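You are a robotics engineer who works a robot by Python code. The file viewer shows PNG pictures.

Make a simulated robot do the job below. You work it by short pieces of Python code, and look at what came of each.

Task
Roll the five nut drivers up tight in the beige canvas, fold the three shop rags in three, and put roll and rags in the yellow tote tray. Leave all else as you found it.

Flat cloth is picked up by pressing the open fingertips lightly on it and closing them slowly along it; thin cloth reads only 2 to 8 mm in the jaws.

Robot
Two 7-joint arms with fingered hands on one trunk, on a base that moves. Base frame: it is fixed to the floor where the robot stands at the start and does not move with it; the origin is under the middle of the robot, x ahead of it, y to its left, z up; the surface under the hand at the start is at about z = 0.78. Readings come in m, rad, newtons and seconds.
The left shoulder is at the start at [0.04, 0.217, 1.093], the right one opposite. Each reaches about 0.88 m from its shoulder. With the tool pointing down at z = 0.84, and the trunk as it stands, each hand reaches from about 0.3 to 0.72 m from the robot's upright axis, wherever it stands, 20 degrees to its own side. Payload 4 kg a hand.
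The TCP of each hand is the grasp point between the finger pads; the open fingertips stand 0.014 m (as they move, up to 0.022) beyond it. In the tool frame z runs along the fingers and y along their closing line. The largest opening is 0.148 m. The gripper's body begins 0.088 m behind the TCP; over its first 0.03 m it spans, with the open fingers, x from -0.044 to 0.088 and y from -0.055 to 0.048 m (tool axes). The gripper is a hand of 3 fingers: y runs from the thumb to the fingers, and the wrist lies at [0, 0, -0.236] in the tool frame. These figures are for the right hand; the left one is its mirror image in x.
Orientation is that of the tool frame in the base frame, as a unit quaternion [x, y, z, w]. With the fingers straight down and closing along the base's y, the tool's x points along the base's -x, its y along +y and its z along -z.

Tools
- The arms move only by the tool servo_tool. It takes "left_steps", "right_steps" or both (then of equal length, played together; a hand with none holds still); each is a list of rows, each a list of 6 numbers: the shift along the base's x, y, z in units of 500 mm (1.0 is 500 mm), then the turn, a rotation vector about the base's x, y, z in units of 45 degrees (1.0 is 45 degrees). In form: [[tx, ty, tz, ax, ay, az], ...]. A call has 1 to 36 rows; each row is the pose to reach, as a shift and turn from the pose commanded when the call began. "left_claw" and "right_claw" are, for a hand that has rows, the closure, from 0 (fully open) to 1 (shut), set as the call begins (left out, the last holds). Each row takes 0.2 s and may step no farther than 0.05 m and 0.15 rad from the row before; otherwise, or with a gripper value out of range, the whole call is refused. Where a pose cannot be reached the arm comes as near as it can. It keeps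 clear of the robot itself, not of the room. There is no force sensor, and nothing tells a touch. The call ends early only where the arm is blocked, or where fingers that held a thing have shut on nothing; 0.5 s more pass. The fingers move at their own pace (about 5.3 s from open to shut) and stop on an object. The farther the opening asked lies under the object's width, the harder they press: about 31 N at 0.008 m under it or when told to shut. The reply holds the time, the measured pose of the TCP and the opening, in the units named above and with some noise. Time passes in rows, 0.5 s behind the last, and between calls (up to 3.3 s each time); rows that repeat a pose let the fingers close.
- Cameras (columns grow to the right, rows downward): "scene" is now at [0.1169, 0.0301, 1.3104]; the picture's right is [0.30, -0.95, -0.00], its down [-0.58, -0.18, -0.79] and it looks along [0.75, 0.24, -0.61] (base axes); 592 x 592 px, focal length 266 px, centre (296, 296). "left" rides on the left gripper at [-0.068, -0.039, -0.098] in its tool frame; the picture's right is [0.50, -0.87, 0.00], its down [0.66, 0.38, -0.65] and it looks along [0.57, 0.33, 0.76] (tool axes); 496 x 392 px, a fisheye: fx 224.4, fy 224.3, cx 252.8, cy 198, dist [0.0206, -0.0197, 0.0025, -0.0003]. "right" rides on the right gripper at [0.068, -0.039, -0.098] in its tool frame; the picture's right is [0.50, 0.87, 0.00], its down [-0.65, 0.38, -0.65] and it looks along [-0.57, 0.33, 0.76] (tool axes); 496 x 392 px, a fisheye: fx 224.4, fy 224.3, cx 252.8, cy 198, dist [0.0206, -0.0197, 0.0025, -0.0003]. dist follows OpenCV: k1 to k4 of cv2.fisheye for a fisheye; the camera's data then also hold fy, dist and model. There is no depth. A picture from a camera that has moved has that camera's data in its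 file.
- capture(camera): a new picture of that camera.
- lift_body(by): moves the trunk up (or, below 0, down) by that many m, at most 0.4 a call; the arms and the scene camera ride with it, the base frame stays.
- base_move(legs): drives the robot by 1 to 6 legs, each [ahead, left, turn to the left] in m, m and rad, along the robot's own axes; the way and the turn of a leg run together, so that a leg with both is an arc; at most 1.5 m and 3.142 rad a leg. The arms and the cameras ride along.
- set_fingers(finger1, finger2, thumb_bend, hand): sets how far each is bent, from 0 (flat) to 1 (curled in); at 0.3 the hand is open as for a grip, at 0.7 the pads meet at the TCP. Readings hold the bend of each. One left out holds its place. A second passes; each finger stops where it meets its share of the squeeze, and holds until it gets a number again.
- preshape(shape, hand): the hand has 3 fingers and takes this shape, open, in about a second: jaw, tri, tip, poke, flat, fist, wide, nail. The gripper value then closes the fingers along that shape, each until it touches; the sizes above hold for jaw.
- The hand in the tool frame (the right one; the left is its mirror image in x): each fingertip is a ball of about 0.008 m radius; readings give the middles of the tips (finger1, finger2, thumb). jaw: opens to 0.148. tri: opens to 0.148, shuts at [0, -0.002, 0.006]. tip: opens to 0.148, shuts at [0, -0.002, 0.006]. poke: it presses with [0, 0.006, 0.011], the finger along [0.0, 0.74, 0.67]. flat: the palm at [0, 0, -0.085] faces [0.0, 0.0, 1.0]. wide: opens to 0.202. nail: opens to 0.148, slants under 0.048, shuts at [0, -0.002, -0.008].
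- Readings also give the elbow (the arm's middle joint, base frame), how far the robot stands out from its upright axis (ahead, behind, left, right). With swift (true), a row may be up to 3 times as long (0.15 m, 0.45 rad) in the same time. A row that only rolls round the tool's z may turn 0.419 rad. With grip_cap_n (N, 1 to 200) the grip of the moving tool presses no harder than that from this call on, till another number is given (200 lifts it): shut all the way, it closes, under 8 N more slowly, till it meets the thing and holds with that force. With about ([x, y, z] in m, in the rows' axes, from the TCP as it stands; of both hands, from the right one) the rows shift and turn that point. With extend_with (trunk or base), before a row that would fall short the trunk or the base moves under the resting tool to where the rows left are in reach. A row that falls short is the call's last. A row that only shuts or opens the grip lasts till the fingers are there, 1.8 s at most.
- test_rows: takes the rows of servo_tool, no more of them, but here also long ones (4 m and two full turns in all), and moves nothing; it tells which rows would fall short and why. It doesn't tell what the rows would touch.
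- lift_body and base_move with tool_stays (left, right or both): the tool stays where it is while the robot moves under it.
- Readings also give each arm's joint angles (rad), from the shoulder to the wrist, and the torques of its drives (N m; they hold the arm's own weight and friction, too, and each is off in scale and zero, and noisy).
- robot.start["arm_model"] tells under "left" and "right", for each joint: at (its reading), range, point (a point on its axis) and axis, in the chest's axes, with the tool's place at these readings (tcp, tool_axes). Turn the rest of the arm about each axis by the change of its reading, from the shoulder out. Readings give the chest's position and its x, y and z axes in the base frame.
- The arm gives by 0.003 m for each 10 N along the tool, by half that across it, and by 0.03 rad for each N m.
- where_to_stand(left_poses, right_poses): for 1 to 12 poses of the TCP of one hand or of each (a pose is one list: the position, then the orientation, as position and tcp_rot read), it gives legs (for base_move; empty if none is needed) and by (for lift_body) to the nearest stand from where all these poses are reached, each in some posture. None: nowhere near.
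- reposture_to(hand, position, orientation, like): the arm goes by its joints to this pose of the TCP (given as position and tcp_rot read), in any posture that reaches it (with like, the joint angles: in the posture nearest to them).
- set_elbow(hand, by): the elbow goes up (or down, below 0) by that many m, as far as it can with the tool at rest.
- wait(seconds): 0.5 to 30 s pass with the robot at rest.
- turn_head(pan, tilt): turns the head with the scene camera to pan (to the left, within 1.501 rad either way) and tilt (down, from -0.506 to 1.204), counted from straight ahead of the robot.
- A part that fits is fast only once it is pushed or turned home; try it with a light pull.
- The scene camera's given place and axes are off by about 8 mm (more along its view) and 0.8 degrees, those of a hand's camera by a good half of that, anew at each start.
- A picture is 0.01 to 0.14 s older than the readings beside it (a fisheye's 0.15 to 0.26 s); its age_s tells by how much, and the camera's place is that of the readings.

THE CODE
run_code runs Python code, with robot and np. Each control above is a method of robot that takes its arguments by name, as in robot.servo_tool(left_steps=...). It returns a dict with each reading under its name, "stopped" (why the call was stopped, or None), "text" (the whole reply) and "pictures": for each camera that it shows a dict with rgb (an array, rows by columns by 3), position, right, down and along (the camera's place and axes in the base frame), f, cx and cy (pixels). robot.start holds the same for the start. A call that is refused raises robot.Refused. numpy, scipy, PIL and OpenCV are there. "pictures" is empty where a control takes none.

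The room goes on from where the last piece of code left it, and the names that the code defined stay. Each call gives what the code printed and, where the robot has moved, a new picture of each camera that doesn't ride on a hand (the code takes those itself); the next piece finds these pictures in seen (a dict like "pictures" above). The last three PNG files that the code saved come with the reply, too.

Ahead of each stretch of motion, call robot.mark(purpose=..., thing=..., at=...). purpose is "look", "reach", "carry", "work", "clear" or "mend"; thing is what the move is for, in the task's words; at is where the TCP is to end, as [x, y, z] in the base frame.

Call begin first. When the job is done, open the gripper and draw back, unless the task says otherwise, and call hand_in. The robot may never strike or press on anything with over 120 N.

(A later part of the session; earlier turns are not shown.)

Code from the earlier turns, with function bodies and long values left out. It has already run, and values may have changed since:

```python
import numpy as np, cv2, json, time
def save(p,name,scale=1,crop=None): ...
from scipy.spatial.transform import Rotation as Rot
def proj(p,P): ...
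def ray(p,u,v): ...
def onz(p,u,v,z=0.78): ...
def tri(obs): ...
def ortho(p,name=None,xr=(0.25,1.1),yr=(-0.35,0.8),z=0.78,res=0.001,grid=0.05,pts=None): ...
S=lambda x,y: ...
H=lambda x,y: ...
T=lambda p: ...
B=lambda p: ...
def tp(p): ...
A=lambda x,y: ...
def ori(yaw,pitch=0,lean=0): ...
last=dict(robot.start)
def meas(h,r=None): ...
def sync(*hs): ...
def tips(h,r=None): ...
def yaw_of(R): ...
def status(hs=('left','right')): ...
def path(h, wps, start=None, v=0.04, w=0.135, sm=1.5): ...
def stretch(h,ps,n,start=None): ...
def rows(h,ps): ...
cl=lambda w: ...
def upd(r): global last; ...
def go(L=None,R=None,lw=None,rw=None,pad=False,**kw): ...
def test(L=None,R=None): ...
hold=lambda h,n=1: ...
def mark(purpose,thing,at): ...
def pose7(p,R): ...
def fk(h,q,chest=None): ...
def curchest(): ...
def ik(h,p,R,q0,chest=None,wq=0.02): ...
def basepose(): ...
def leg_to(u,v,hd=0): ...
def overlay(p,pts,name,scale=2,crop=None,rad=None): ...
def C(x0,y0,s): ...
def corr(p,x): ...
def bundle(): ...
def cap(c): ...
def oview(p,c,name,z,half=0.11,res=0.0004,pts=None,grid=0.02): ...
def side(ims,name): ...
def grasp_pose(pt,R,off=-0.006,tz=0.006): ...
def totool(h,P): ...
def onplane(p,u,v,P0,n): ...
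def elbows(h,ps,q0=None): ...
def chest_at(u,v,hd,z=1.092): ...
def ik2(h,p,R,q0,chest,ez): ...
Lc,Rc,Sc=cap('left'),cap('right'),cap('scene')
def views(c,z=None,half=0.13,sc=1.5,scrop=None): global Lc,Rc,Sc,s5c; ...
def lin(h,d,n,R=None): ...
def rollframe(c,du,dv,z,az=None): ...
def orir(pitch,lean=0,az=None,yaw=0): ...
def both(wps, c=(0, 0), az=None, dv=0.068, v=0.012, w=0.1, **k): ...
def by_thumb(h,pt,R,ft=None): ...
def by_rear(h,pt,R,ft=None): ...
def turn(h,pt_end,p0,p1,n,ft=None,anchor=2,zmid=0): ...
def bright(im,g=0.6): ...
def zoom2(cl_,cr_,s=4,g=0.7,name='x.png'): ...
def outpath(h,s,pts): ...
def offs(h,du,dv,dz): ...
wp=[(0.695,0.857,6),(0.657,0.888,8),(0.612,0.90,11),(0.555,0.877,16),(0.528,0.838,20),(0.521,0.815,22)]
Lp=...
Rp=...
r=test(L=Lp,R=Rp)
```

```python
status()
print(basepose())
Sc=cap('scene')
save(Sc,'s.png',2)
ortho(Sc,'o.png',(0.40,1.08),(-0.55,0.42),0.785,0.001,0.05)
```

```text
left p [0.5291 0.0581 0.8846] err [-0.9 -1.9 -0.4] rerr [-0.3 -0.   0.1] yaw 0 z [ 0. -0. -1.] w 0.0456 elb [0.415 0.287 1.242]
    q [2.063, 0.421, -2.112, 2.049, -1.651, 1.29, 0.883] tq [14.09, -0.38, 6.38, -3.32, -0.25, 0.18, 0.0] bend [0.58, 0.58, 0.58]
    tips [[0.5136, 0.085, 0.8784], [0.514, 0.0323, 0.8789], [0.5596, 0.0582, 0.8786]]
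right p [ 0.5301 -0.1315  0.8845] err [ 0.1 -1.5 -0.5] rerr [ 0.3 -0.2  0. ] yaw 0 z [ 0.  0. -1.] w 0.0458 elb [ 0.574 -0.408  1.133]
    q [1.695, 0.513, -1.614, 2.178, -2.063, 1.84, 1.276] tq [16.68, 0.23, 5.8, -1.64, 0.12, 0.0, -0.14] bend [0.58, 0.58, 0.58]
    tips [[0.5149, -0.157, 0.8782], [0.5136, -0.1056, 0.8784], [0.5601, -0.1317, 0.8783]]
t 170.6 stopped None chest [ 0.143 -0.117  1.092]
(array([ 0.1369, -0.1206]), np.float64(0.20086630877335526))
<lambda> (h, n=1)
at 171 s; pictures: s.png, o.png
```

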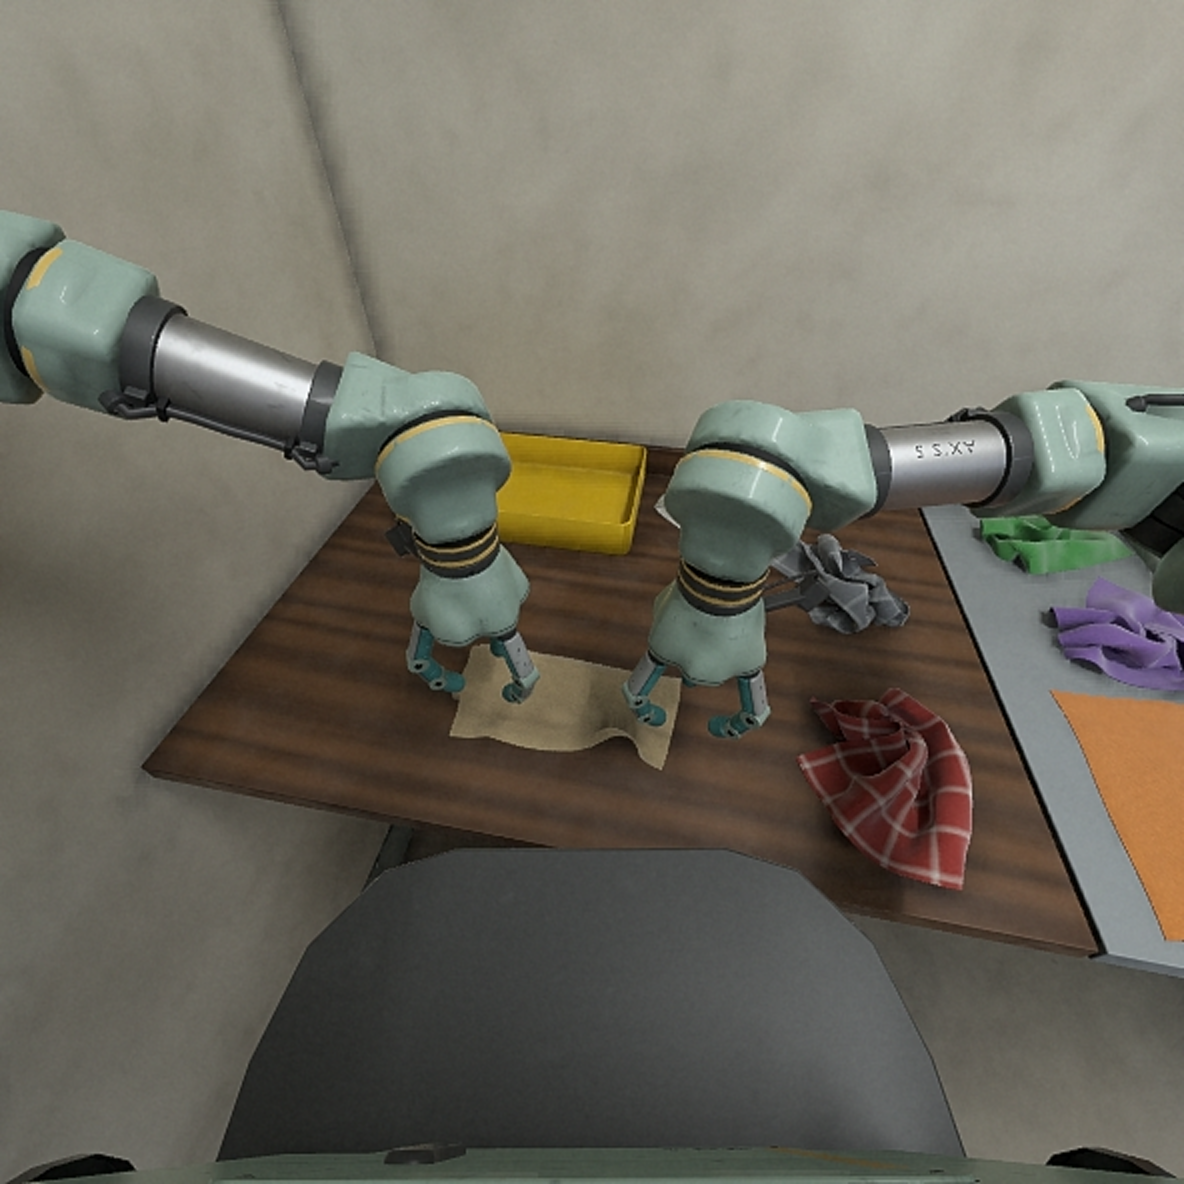

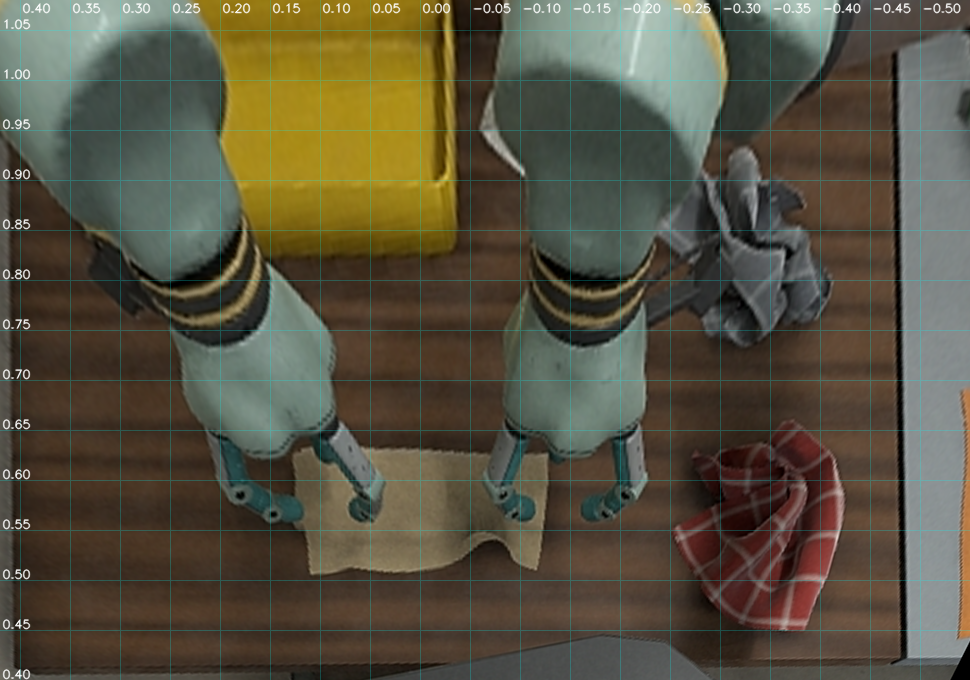

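```python
Lc=cap('left');Rc=cap('right')
save(Rc,'r.png',2);save(Lc,'l.png',2)
save(Sc,'s.png',7,crop=(385,325,505,455))
print(robot.start['text'][:1500])
```

```text
clock: 0.0
left_position: [0.5107, 0.3633, 0.9825]
left_tcp_rot: [-0.001, 1.0, -0.001, 0.0]
left_gripper_width: 0.1478
left_shape: jaw
left_bend: [0.3, 0.3, 0.3]
left_fingertips: [[-0.0712, 0.0413, 0.0057], [0.0708, 0.0412, 0.0061], [0.0003, -0.0825, 0.0065]]
left_joint angles: [1.885, 0.949, -1.641, 1.557, -2.159, 2.185, -1.719]
left_joint torques: [12.79, -2.25, 7.32, -2.38, -0.29, 0.09, 0.01]
left_elbow: [0.266, 0.496, 1.165]
right_position: [0.5213, -0.078, 0.9344]
right_tcp_rot: [0.0, 1.0, -0.001, -0.001]
right_gripper_width: 0.1478
right_shape: jaw
right_bend: [0.3, 0.3, 0.3]
right_fingertips: [[0.0716, 0.0417, 0.0058], [-0.0714, 0.0407, 0.0051], [0.0001, -0.0821, 0.0061]]
right_joint angles: [1.717, 0.382, -1.539, 1.567, -2.119, 2.033, 2.084]
right_joint torques: [19.42, 0.1, 6.73, -0.47, 0.13, -0.12, -0.08]
right_elbow: [0.386, -0.325, 1.145]
trunk travel left (down, up): [-0.263, 0.243]
robot x, y, heading: [0.0002, 0.0002, 0.006]
stands out: [0.6, 0.28, 0.57, 0.39]
chest position: [0.0053, 0.0013, 1.0924]
chest axes: [[1.0, 0.0, -0.0048], [0.0, 1.0, -0.0012], [0.0048, 0.0012, 1.0]]
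head pan, tilt: [0.305, 0.653]
at 171 s; pictures: r.png, l.png, s.png
```

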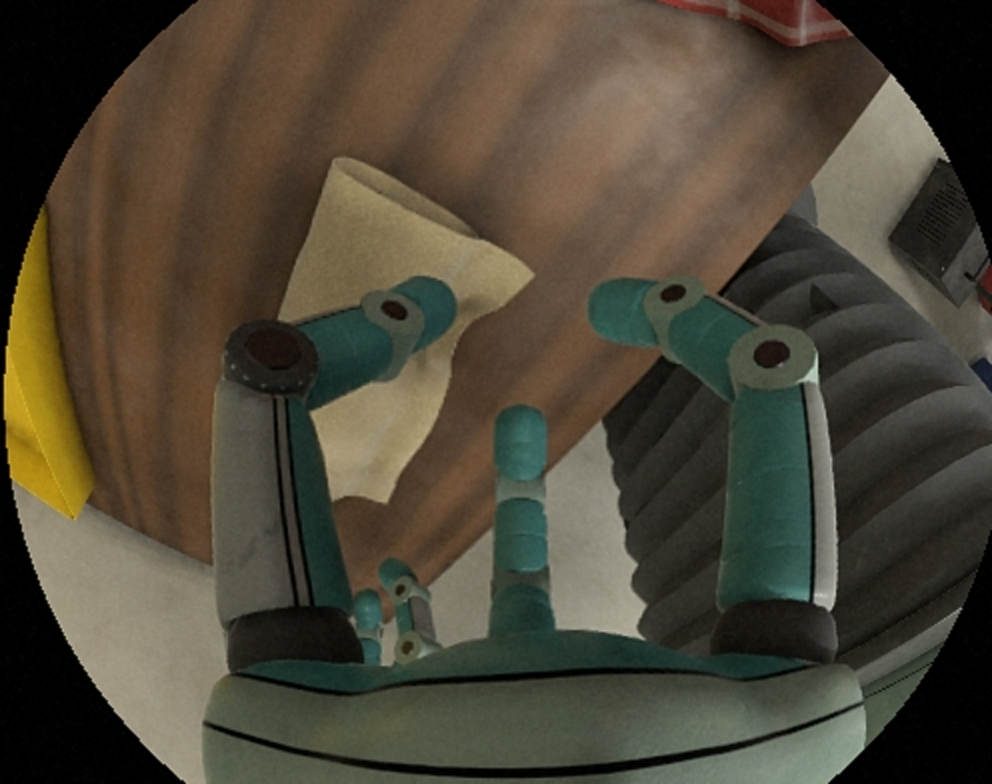

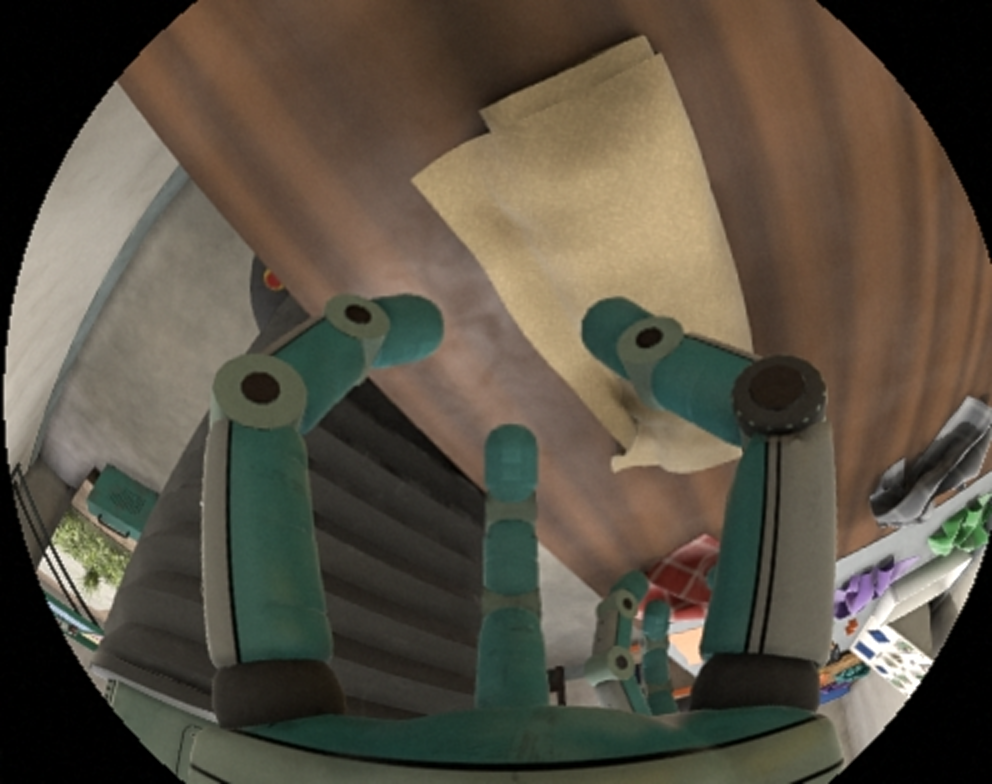

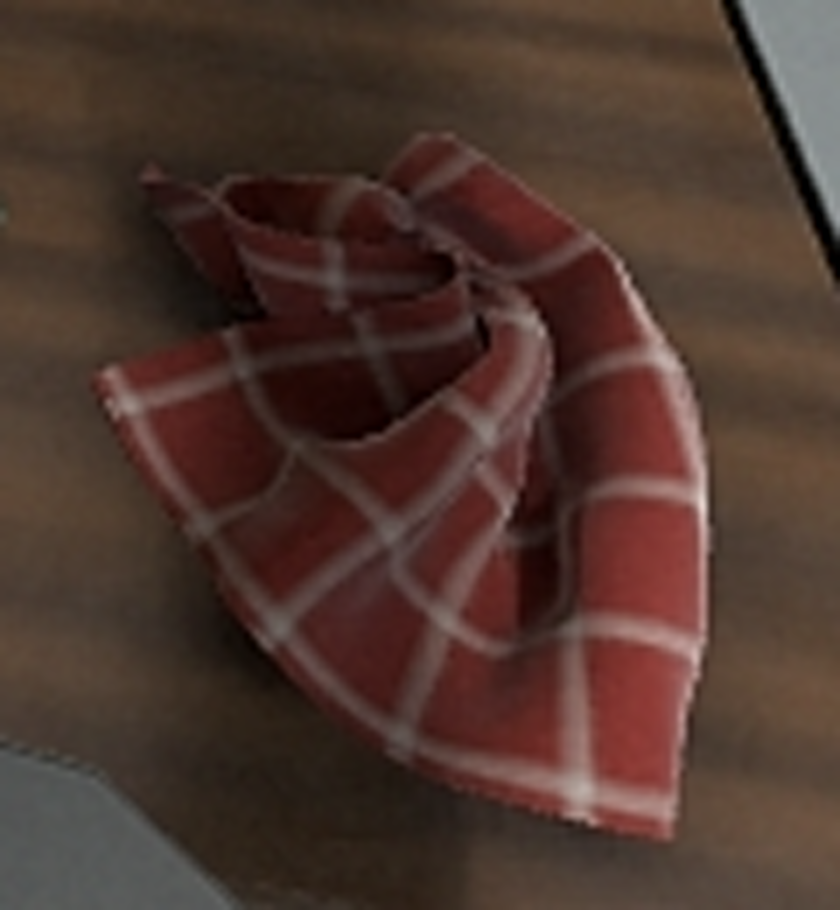

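```python
for px in [(445,120),(470,80),(480,152)]:
    print(onz(Rc,px[0],px[1],0.0),onz(Rc,px[0],px[1],0.2))
print(leg_to(0.15,-0.30,0))
```

```text
[-0.507  -0.5176  0.    ] [-0.288  -0.4523  0.2   ]
[-0.4679 -0.8377  0.    ] [-0.2567 -0.7075  0.2   ]
[-1.0464 -0.6575  0.    ] [-0.718  -0.5639  0.2   ]
[-0.004940711704143011, -0.18011847584877233, -0.20086630877335526]
at 171 s; pictures: none, as the robot has not moved
```

```python
mark('reach','red shop rag',[0.54,-0.39,0.885])
r=upd(robot.base_move(legs=[leg_to(0.157,-0.305,0)]));sync()
status();print(basepose())
views([0.56,-0.32])
ortho(Sc,'o.png',(0.40,1.08),(-0.6,0.2),0.795,0.0008,0.05);
```

```text
left p [ 0.5761 -0.2055  0.8851] err [0. 0. 0.] rerr [0. 0. 0.] yaw -12 z [ 0. -0. -1.] w 0.0456 elb [0.509 0.041 1.242]
    q [2.063, 0.421, -2.112, 2.047, -1.651, 1.292, 0.881] tq [13.06, -0.18, 6.16, -3.24, -0.43, 0.06, -0.14] bend [0.58, 0.58, 0.58]
    tips [[0.5663, -0.1761, 0.8789], [0.5561, -0.2278, 0.8793], [0.606, -0.2116, 0.8791]]
right p [ 0.5385 -0.392   0.884 ] err [0. 0. 0.] rerr [0. 0. 0.] yaw -12 z [ 0.  0. -1.] w 0.0458 elb [ 0.525 -0.67   1.133]
    q [1.695, 0.513, -1.616, 2.178, -2.065, 1.841, 1.276] tq [15.48, 0.14, 6.39, -0.97, 0.04, -0.16, -0.07] bend [0.58, 0.58, 0.58]
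    tips [[0.5185, -0.4139, 0.8777], [0.5275, -0.3633, 0.8779], [0.5678, -0.3981, 0.8778]]
t 172.6 stopped None chest [ 0.162 -0.3    1.092]
(array([ 0.1583, -0.2971]), np.float64(-0.005133691226644754))
at 173 s; pictures: scene, h.png, s.png, o.png
```

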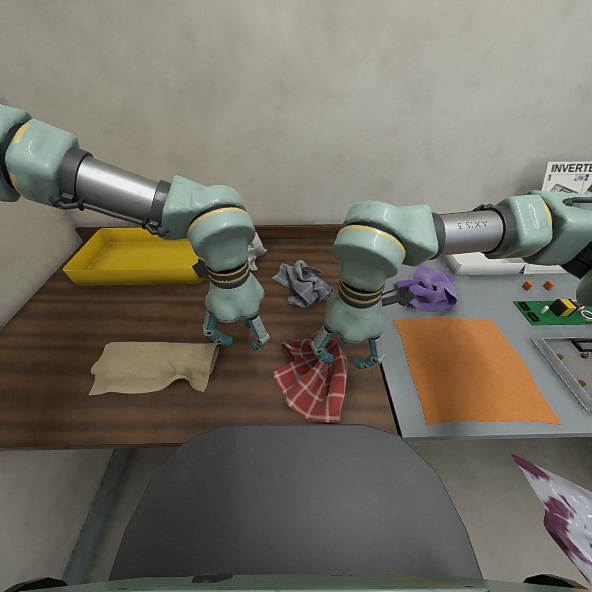

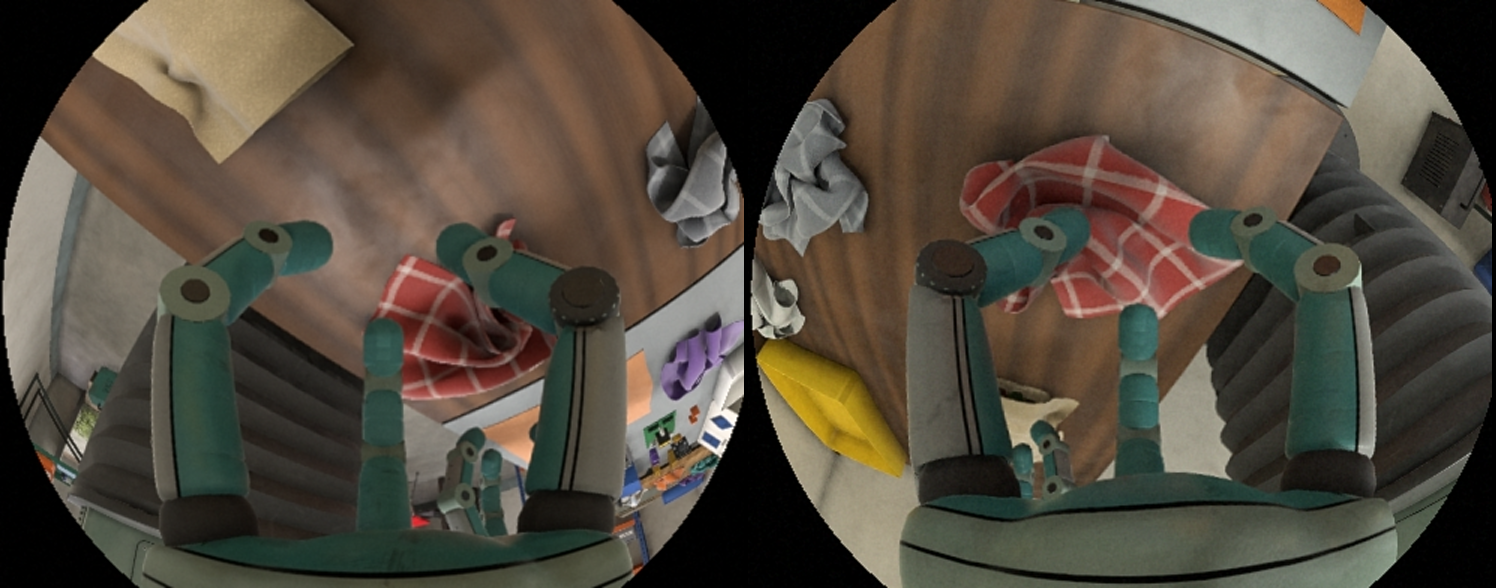

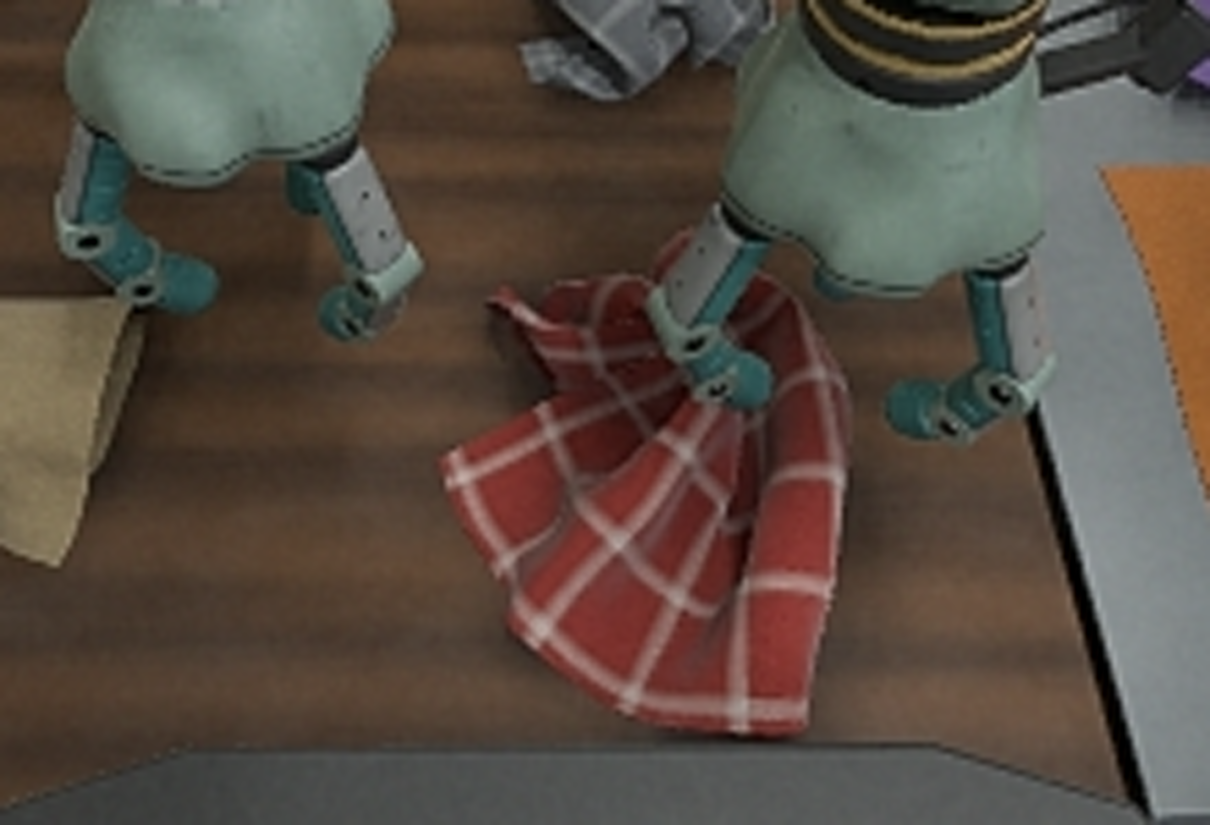

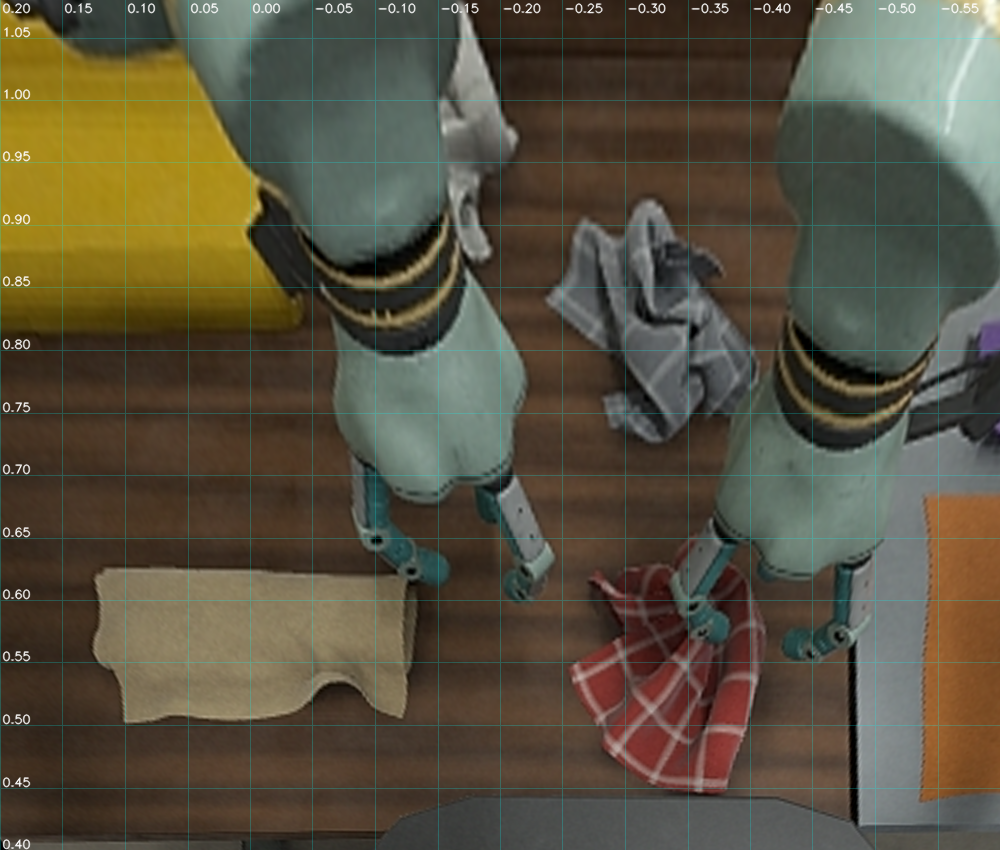

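```python
save(Sc,'s.png',5,crop=(440,400,592,592))
save(Rc,'r.png',4,crop=(120,70,360,240))
save(Lc,'l.png',5,crop=(230,130,400,280))
for px in [(513,455),(591,490),(591,585)]:
    print([onz(Sc,px[0],px[1],z).round(3) for z in(0,0.3,0.6)])
```

```text
[array([ 0.575, -1.234,  0.   ]), array([ 0.505, -1.019,  0.3  ]), array([ 0.436, -0.803,  0.6  ])]
[array([ 0.449, -1.472,  0.   ]), array([ 0.409, -1.202,  0.3  ]), array([ 0.368, -0.931,  0.6  ])]
[array([ 0.195, -1.272,  0.   ]), array([ 0.214, -1.047,  0.3  ]), array([ 0.232, -0.823,  0.6  ])]
at 173 s; pictures: s.png, r.png, l.png
```

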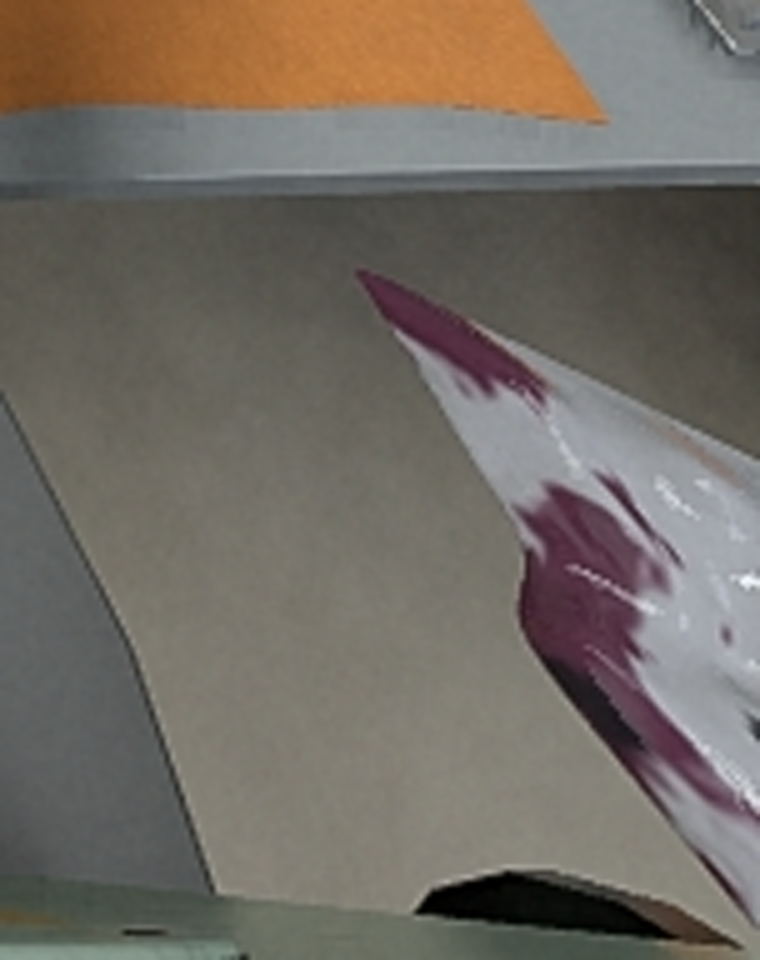

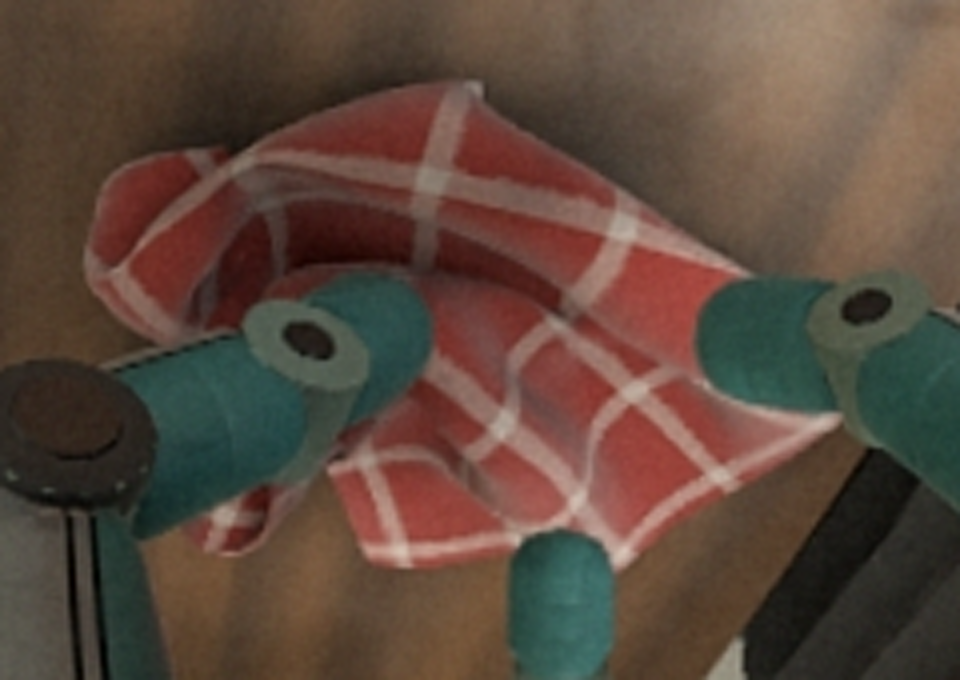

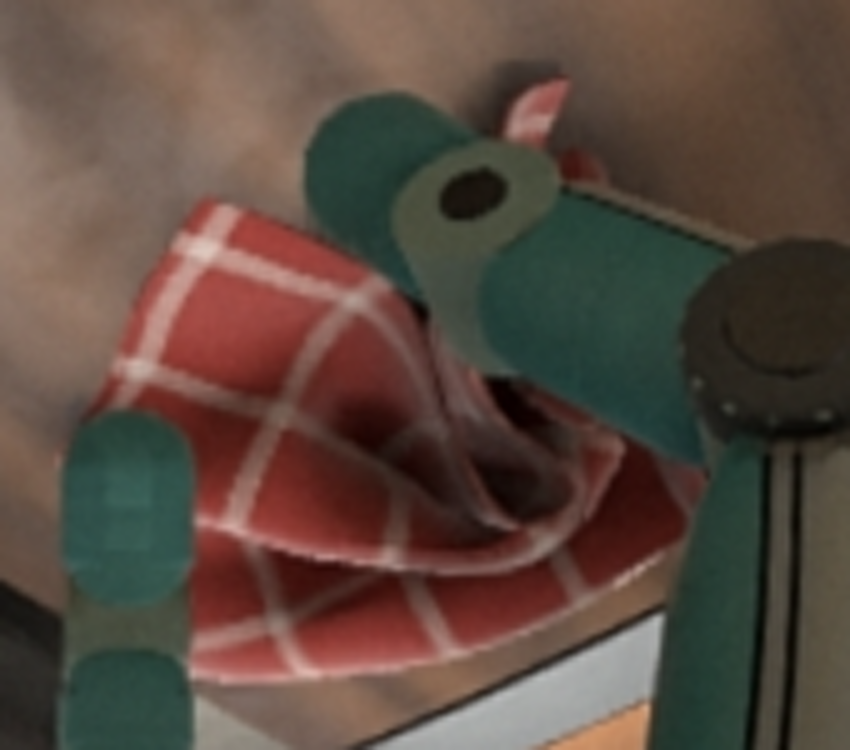

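```python
cl_=C(230,130,5);cr_=C(120,70,4)
print('B',tri([(Sc,*s5c(443,463)),(Lc,*cl_(208,197)),(Rc,*cr_(367,562))]))
print('B stripe x',tri([(Sc,*s5c(455,478)),(Lc,*cl_(205,248)),(Rc,*cr_(400,552))]))
print('x2',tri([(Sc,*s5c(552,427)),(Lc,*cl_(357,298)),(Rc,*cr_(372,458))]))
print('e3',tri([(Sc,*s5c(540,632)),(Rc,*cr_(615,552))]))
print('e4',tri([(Sc,*s5c(632,697)),(Rc,*cr_(722,478))]))
print('e5',tri([(Sc,*s5c(740,712)),(Rc,*cr_(825,418))]))
print('m',tri([(Sc,*s5c(617,542)),(Rc,*cr_(580,500))]))
print('r1',tri([(Sc,*s5c(826,582)),(Rc,*cr_(625,228))]))
print('r2',tri([(Sc,*s5c(835,475)),(Rc,*cr_(433,180))]))
print('A',[onz(Sc,*s5c(806,733),z) for z in(0.782,0.79,0.80)])
print('C',tri([(Sc,*s5c(490,298)),(Lc,*cl_(568,78))]))
```

```text
B (array([ 0.5537, -0.2554,  0.7819]), [array([ 0.2, -1. ]), array([-0.4, -1. ]), array([ 1.7, -0. ])])
B stripe x (array([ 0.5455, -0.2629,  0.7837]), [array([ 1.3, -0.6]), array([-1.3, -1.8]), array([0.7, 1.1])])
x2 (array([ 0.5635, -0.2982,  0.785 ]), [array([0.5, 0.4]), array([ 0.1, -0.4]), array([-0.6,  0.9])])
e3 (array([ 0.4841, -0.2919,  0.7885]), [array([-0.4, -0.5]), array([ 0.9, -0.5])])
e4 (array([ 0.4633, -0.324 ,  0.7821]), [array([-0.1, -0.1]), array([ 0.2, -0.1])])
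e5 (array([ 0.4527, -0.36  ,  0.7947]), [array([0.4, 0.3]), array([-0.7,  0.5])])
m (array([ 0.5078, -0.32  ,  0.805 ]), [array([-0., -0.]), array([0., 0.])])
r1 (array([ 0.5129, -0.3911,  0.7729]), [array([-3.6, -2.9]), array([ 7.5, -4.4])])
r2 (array([ 0.557 , -0.3958,  0.7828]), [array([-5. , -5.6]), array([14.6, -7.2])])
A [array([ 0.4507, -0.3823,  0.782 ]), array([ 0.4479, -0.381 ,  0.79  ]), array([ 0.4445, -0.3795,  0.8   ])]
C (array([ 0.6268, -0.2739,  0.7878]), [array([ 1.1, -1.5]), array([-4. , -1.1])])
at 173 s; pictures: none, as the robot has not moved
```

```python
def tilt_to(R,az,deg):
    # lean the fingers toward azimuth az by deg
    a=np.radians(az);ax=np.array([np.sin(a),-np.cos(a),0])
    return Rot.from_rotvec(ax*np.radians(deg))*R
print(tilt_to(ori(0),0,10).apply([0,0,1]),tilt_to(ori(0),90,10).apply([0,0,1]))
def corner_pose(c,bis,yaw,d=0.025,z=0.7945,tl=None):
    bis=np.array(bis,float);bis/=np.linalg.norm(bis);R=ori(yaw)
    if tl: R=tilt_to(R,*tl)
    p=np.r_[np.array(c[:2])+d*bis,z-0.006]
    return (p-R.apply([0,0,0.006]),R)
PL=corner_pose((0.5537,-0.2554),(-0.33,-0.94),-49,tl=(-131,3))
PR=corner_pose((0.449,-0.382),(0.8,0.59),-23,tl=(49,3))
print(PL[0],PR[0],np.linalg.norm(PL[0]-PR[0]))
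L=path('left',[(PL[0]+[0.004,0.006,0.04],PL[1]),(PL[0],PL[1],0.02)]);R=path('right',[(PR[0]+[-0.002,-0.006,0.05],PR[1]),(PR[0],PR[1],0.02)])
test(L,R);print(len(L),len(R))
```

```text
[ 0.1736  0.     -0.9848] [ 0.      0.1736 -0.9848]
[ 0.5456 -0.2788  0.7945] [ 0.4689 -0.3674  0.7945] 0.1172297269357849
every row is in reach
left fingertips at the last pose, as now bent (base frame): [[0.609, -0.002, 0.787], [0.587, -0.05, 0.79], [0.639, -0.046, 0.789]]
right fingertips at the last pose, as now bent (base frame): [[0.563, -0.17, 0.787], [0.561, -0.118, 0.79], [0.607, -0.144, 0.789]]
9 7
at 173 s; pictures: scene
```

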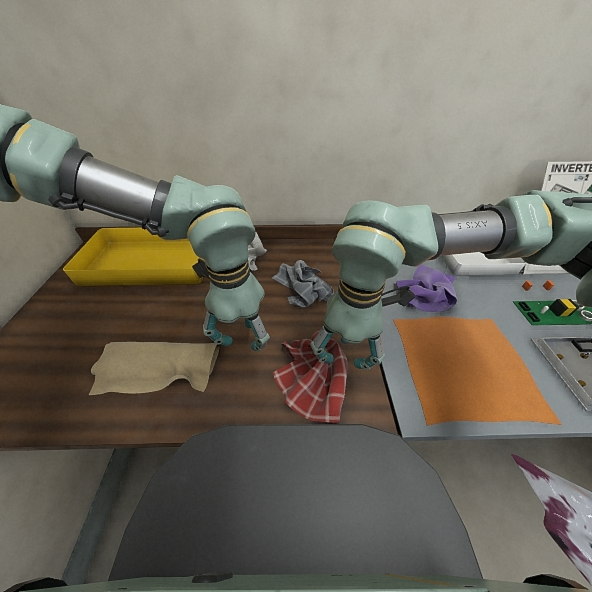

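```python
mark('reach','red shop rag',PR[0])
L=path('left',[(PL[0]+[0.003,0.004,0.032],PL[1])]);R=path('right',[(PR[0]+[-0.002,-0.003,0.032],PR[1])])
go(L,R,lw=0.038,rw=0.038);status()
views([0.52,-0.32])
```

```text
left p [ 0.5488 -0.2735  0.8265] err [0.1 1.3 0. ] rerr [-0.2  0.2 -0. ] yaw -49 z [-0.04 -0.04 -1.  ] w 0.0381 elb [ 0.543 -0.02   1.2  ]
    q [1.915, 0.248, -2.096, 2.023, -1.719, 1.175, 0.457] tq [13.64, 0.93, 6.87, -2.64, -0.32, 0.01, -0.04] bend [0.6, 0.6, 0.6]
    tips [[0.5579, -0.2484, 0.8196], [0.5224, -0.2779, 0.8211], [0.5661, -0.2937, 0.821]]
right p [ 0.4671 -0.3692  0.8271] err [0.2 1.2 0.6] rerr [ 0.1  0.1 -0.2] yaw -23 z [ 0.03  0.04 -1.  ] w 0.037 elb [ 0.538 -0.645  1.072]
    q [1.515, 0.44, -1.632, 2.424, -2.306, 1.855, 1.799] tq [14.42, -0.37, 5.42, 0.54, -0.07, -0.11, -0.03] bend [0.6, 0.6, 0.6]
    tips [[0.4465, -0.3851, 0.8198], [0.4645, -0.3434, 0.8219], [0.4921, -0.3793, 0.8224]]
t 174.5 stopped None chest [ 0.162 -0.299  1.092]
at 175 s; pictures: scene, h.png, s.png
```

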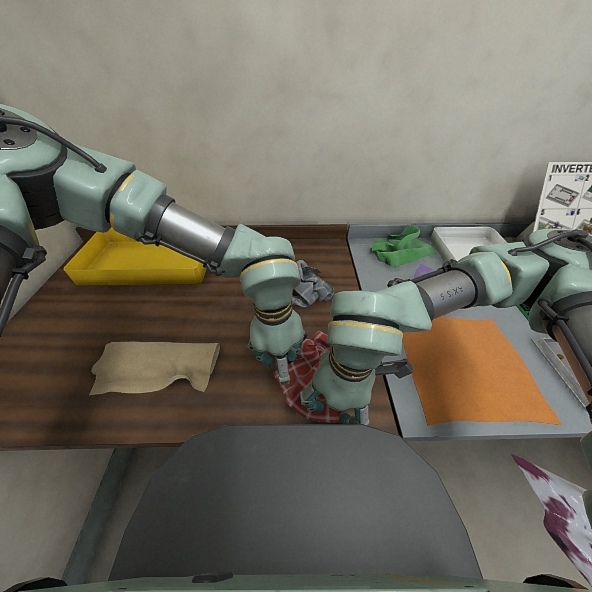

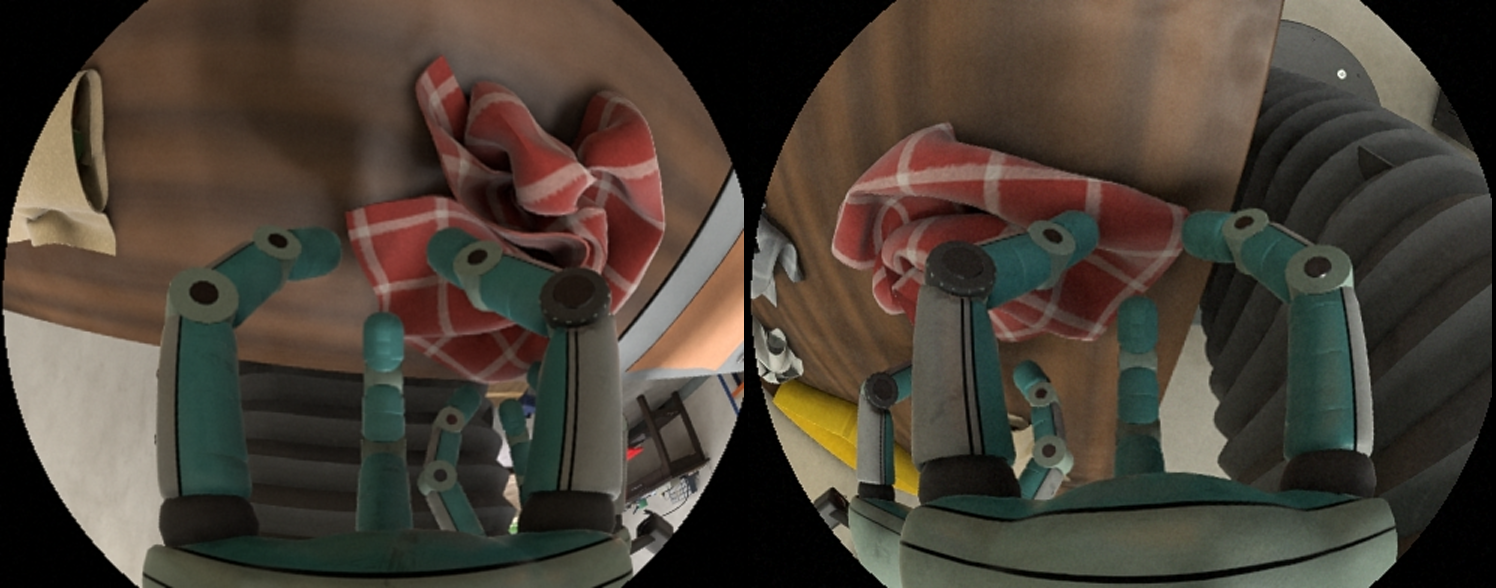

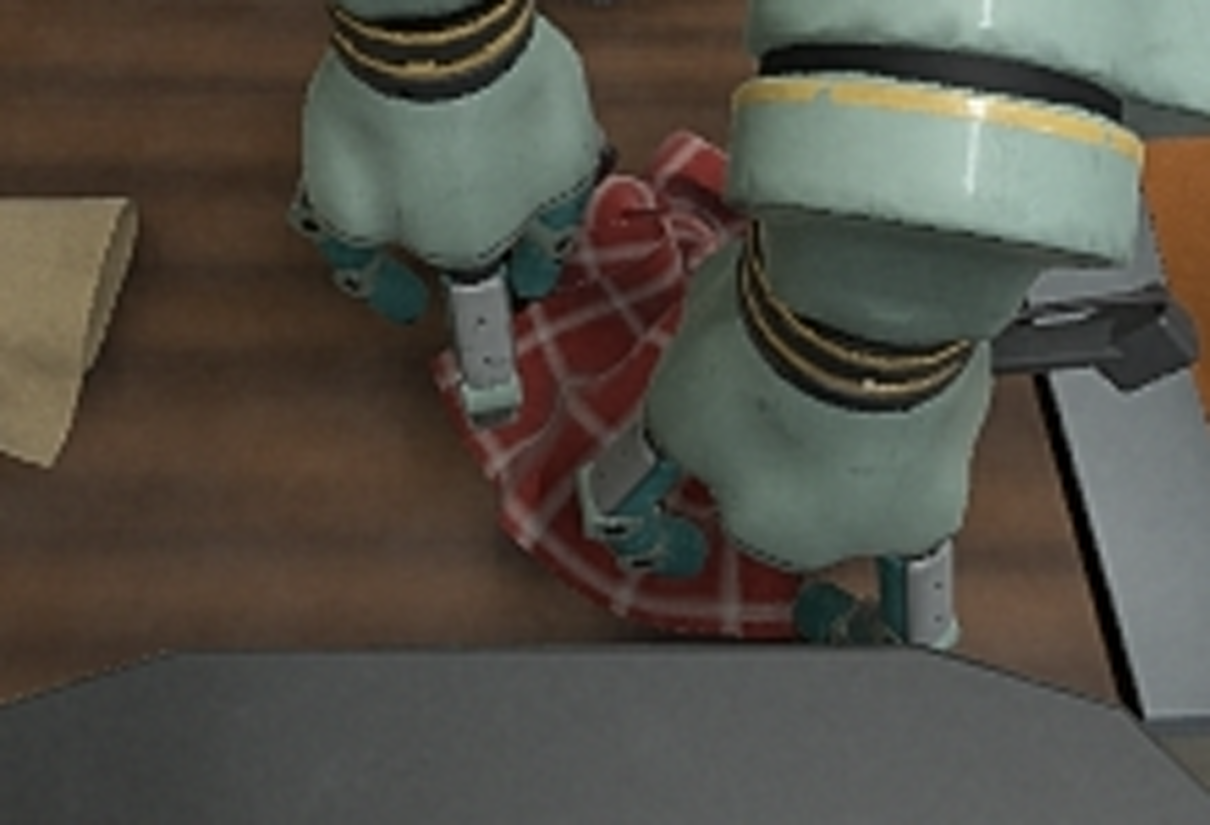

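```python
def land(h,P):
    ft=np.array(last[h+'_fingertips']);return [P[0]+P[1].apply(f) for f in ft]
a=oview(Lc,(0.55,-0.28),None,0.783,half=0.07,res=0.00025,pts=land('left',PL))
b=oview(Rc,(0.48,-0.365),None,0.785,half=0.07,res=0.00025,pts=land('right',PR))
side([a,b],'o.png')
print('A',tri([(Rc,(1188-752)/1.5,208/1.5),(Sc,*s5c(800,632))]))
```

```text
A (array([ 0.449 , -0.3806,  0.7914]), [array([ 1.5, -0.9]), array([-0.4, -0.5])])
at 175 s; pictures: o.png
```

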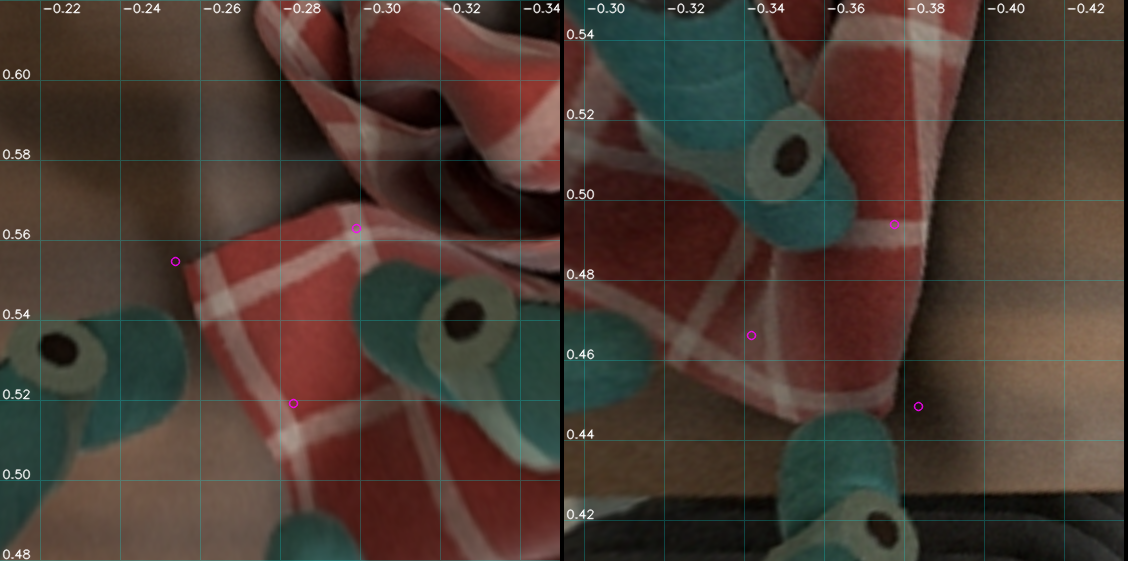

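```python
PL=(PL[0]+[-0.001,-0.0035,0],PL[1]);PR=(PR[0]+[0.001,0.003,0],PR[1])
go(path('left',[(PL[0],PL[1],0.018)]),path('right',[(PR[0],PR[1],0.018)]))
status()
go(hold('left'),hold('right'),lw=0,rw=0,grip_cap_n=6)
status();views([0.52,-0.32])
```

```text
left p [ 0.5442 -0.281   0.7961] err [-0.4  1.3  1.6] rerr [-0.   0.  -0.1] yaw -49 z [-0.03 -0.04 -1.  ] w 0.0384 elb [ 0.551 -0.032  1.178]
    q [1.852, 0.211, -2.122, 2.009, -1.789, 1.141, 0.524] tq [12.25, 0.12, 5.49, -1.79, -0.42, -0.13, -0.01] bend [0.6, 0.6, 0.6]
    tips [[0.5526, -0.2562, 0.7898], [0.5178, -0.2854, 0.7906], [0.5616, -0.3012, 0.7906]]
right p [ 0.4695 -0.3632  0.7965] err [-0.4  1.2  2. ] rerr [ 0.1  0.1 -0.1] yaw -23 z [ 0.03  0.04 -1.  ] w 0.0371 elb [ 0.538 -0.64   1.05 ]
    q [1.457, 0.422, -1.693, 2.388, -2.389, 1.826, 1.801] tq [13.46, -0.64, 4.58, 0.07, -0.14, -0.31, -0.06] bend [0.6, 0.6, 0.6]
    tips [[0.4481, -0.3807, 0.7887], [0.4669, -0.3374, 0.7913], [0.4945, -0.3733, 0.7909]]
t 175.8 stopped None chest [ 0.161 -0.299  1.092]
left p [ 0.5443 -0.2811  0.7966] err [-0.3  1.1  2.1] rerr [-0.   0.1 -0. ] yaw -49 z [-0.04 -0.04 -1.  ] w 0.0 elb [ 0.551 -0.032  1.178]
    q [1.852, 0.211, -2.121, 2.007, -1.785, 1.141, 0.522] tq [11.94, 0.81, 5.84, -1.55, -0.53, -0.18, 0.02] bend [0.68, 0.7, 0.7]
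    tips [[0.548, -0.2694, 0.7905], [0.5368, -0.2813, 0.7908], [0.547, -0.2853, 0.7906]]
right p [ 0.4694 -0.362   0.7965] err [-0.5  2.4  2. ] rerr [-0.1 -0.1  0.1] yaw -23 z [ 0.04  0.04 -1.  ] w 0.0083 elb [ 0.539 -0.638  1.051]
    q [1.459, 0.417, -1.695, 2.386, -2.391, 1.829, 1.801] tq [14.86, 1.02, 3.24, 0.66, -0.05, 0.12, -0.04] bend [0.69, 0.7, 0.65]
    tips [[0.4628, -0.3703, 0.789], [0.4703, -0.354, 0.7901], [0.483, -0.3671, 0.7926]]
t 177.9 stopped None chest [ 0.161 -0.299  1.092]
at 178 s; pictures: scene, h.png, s.png
```

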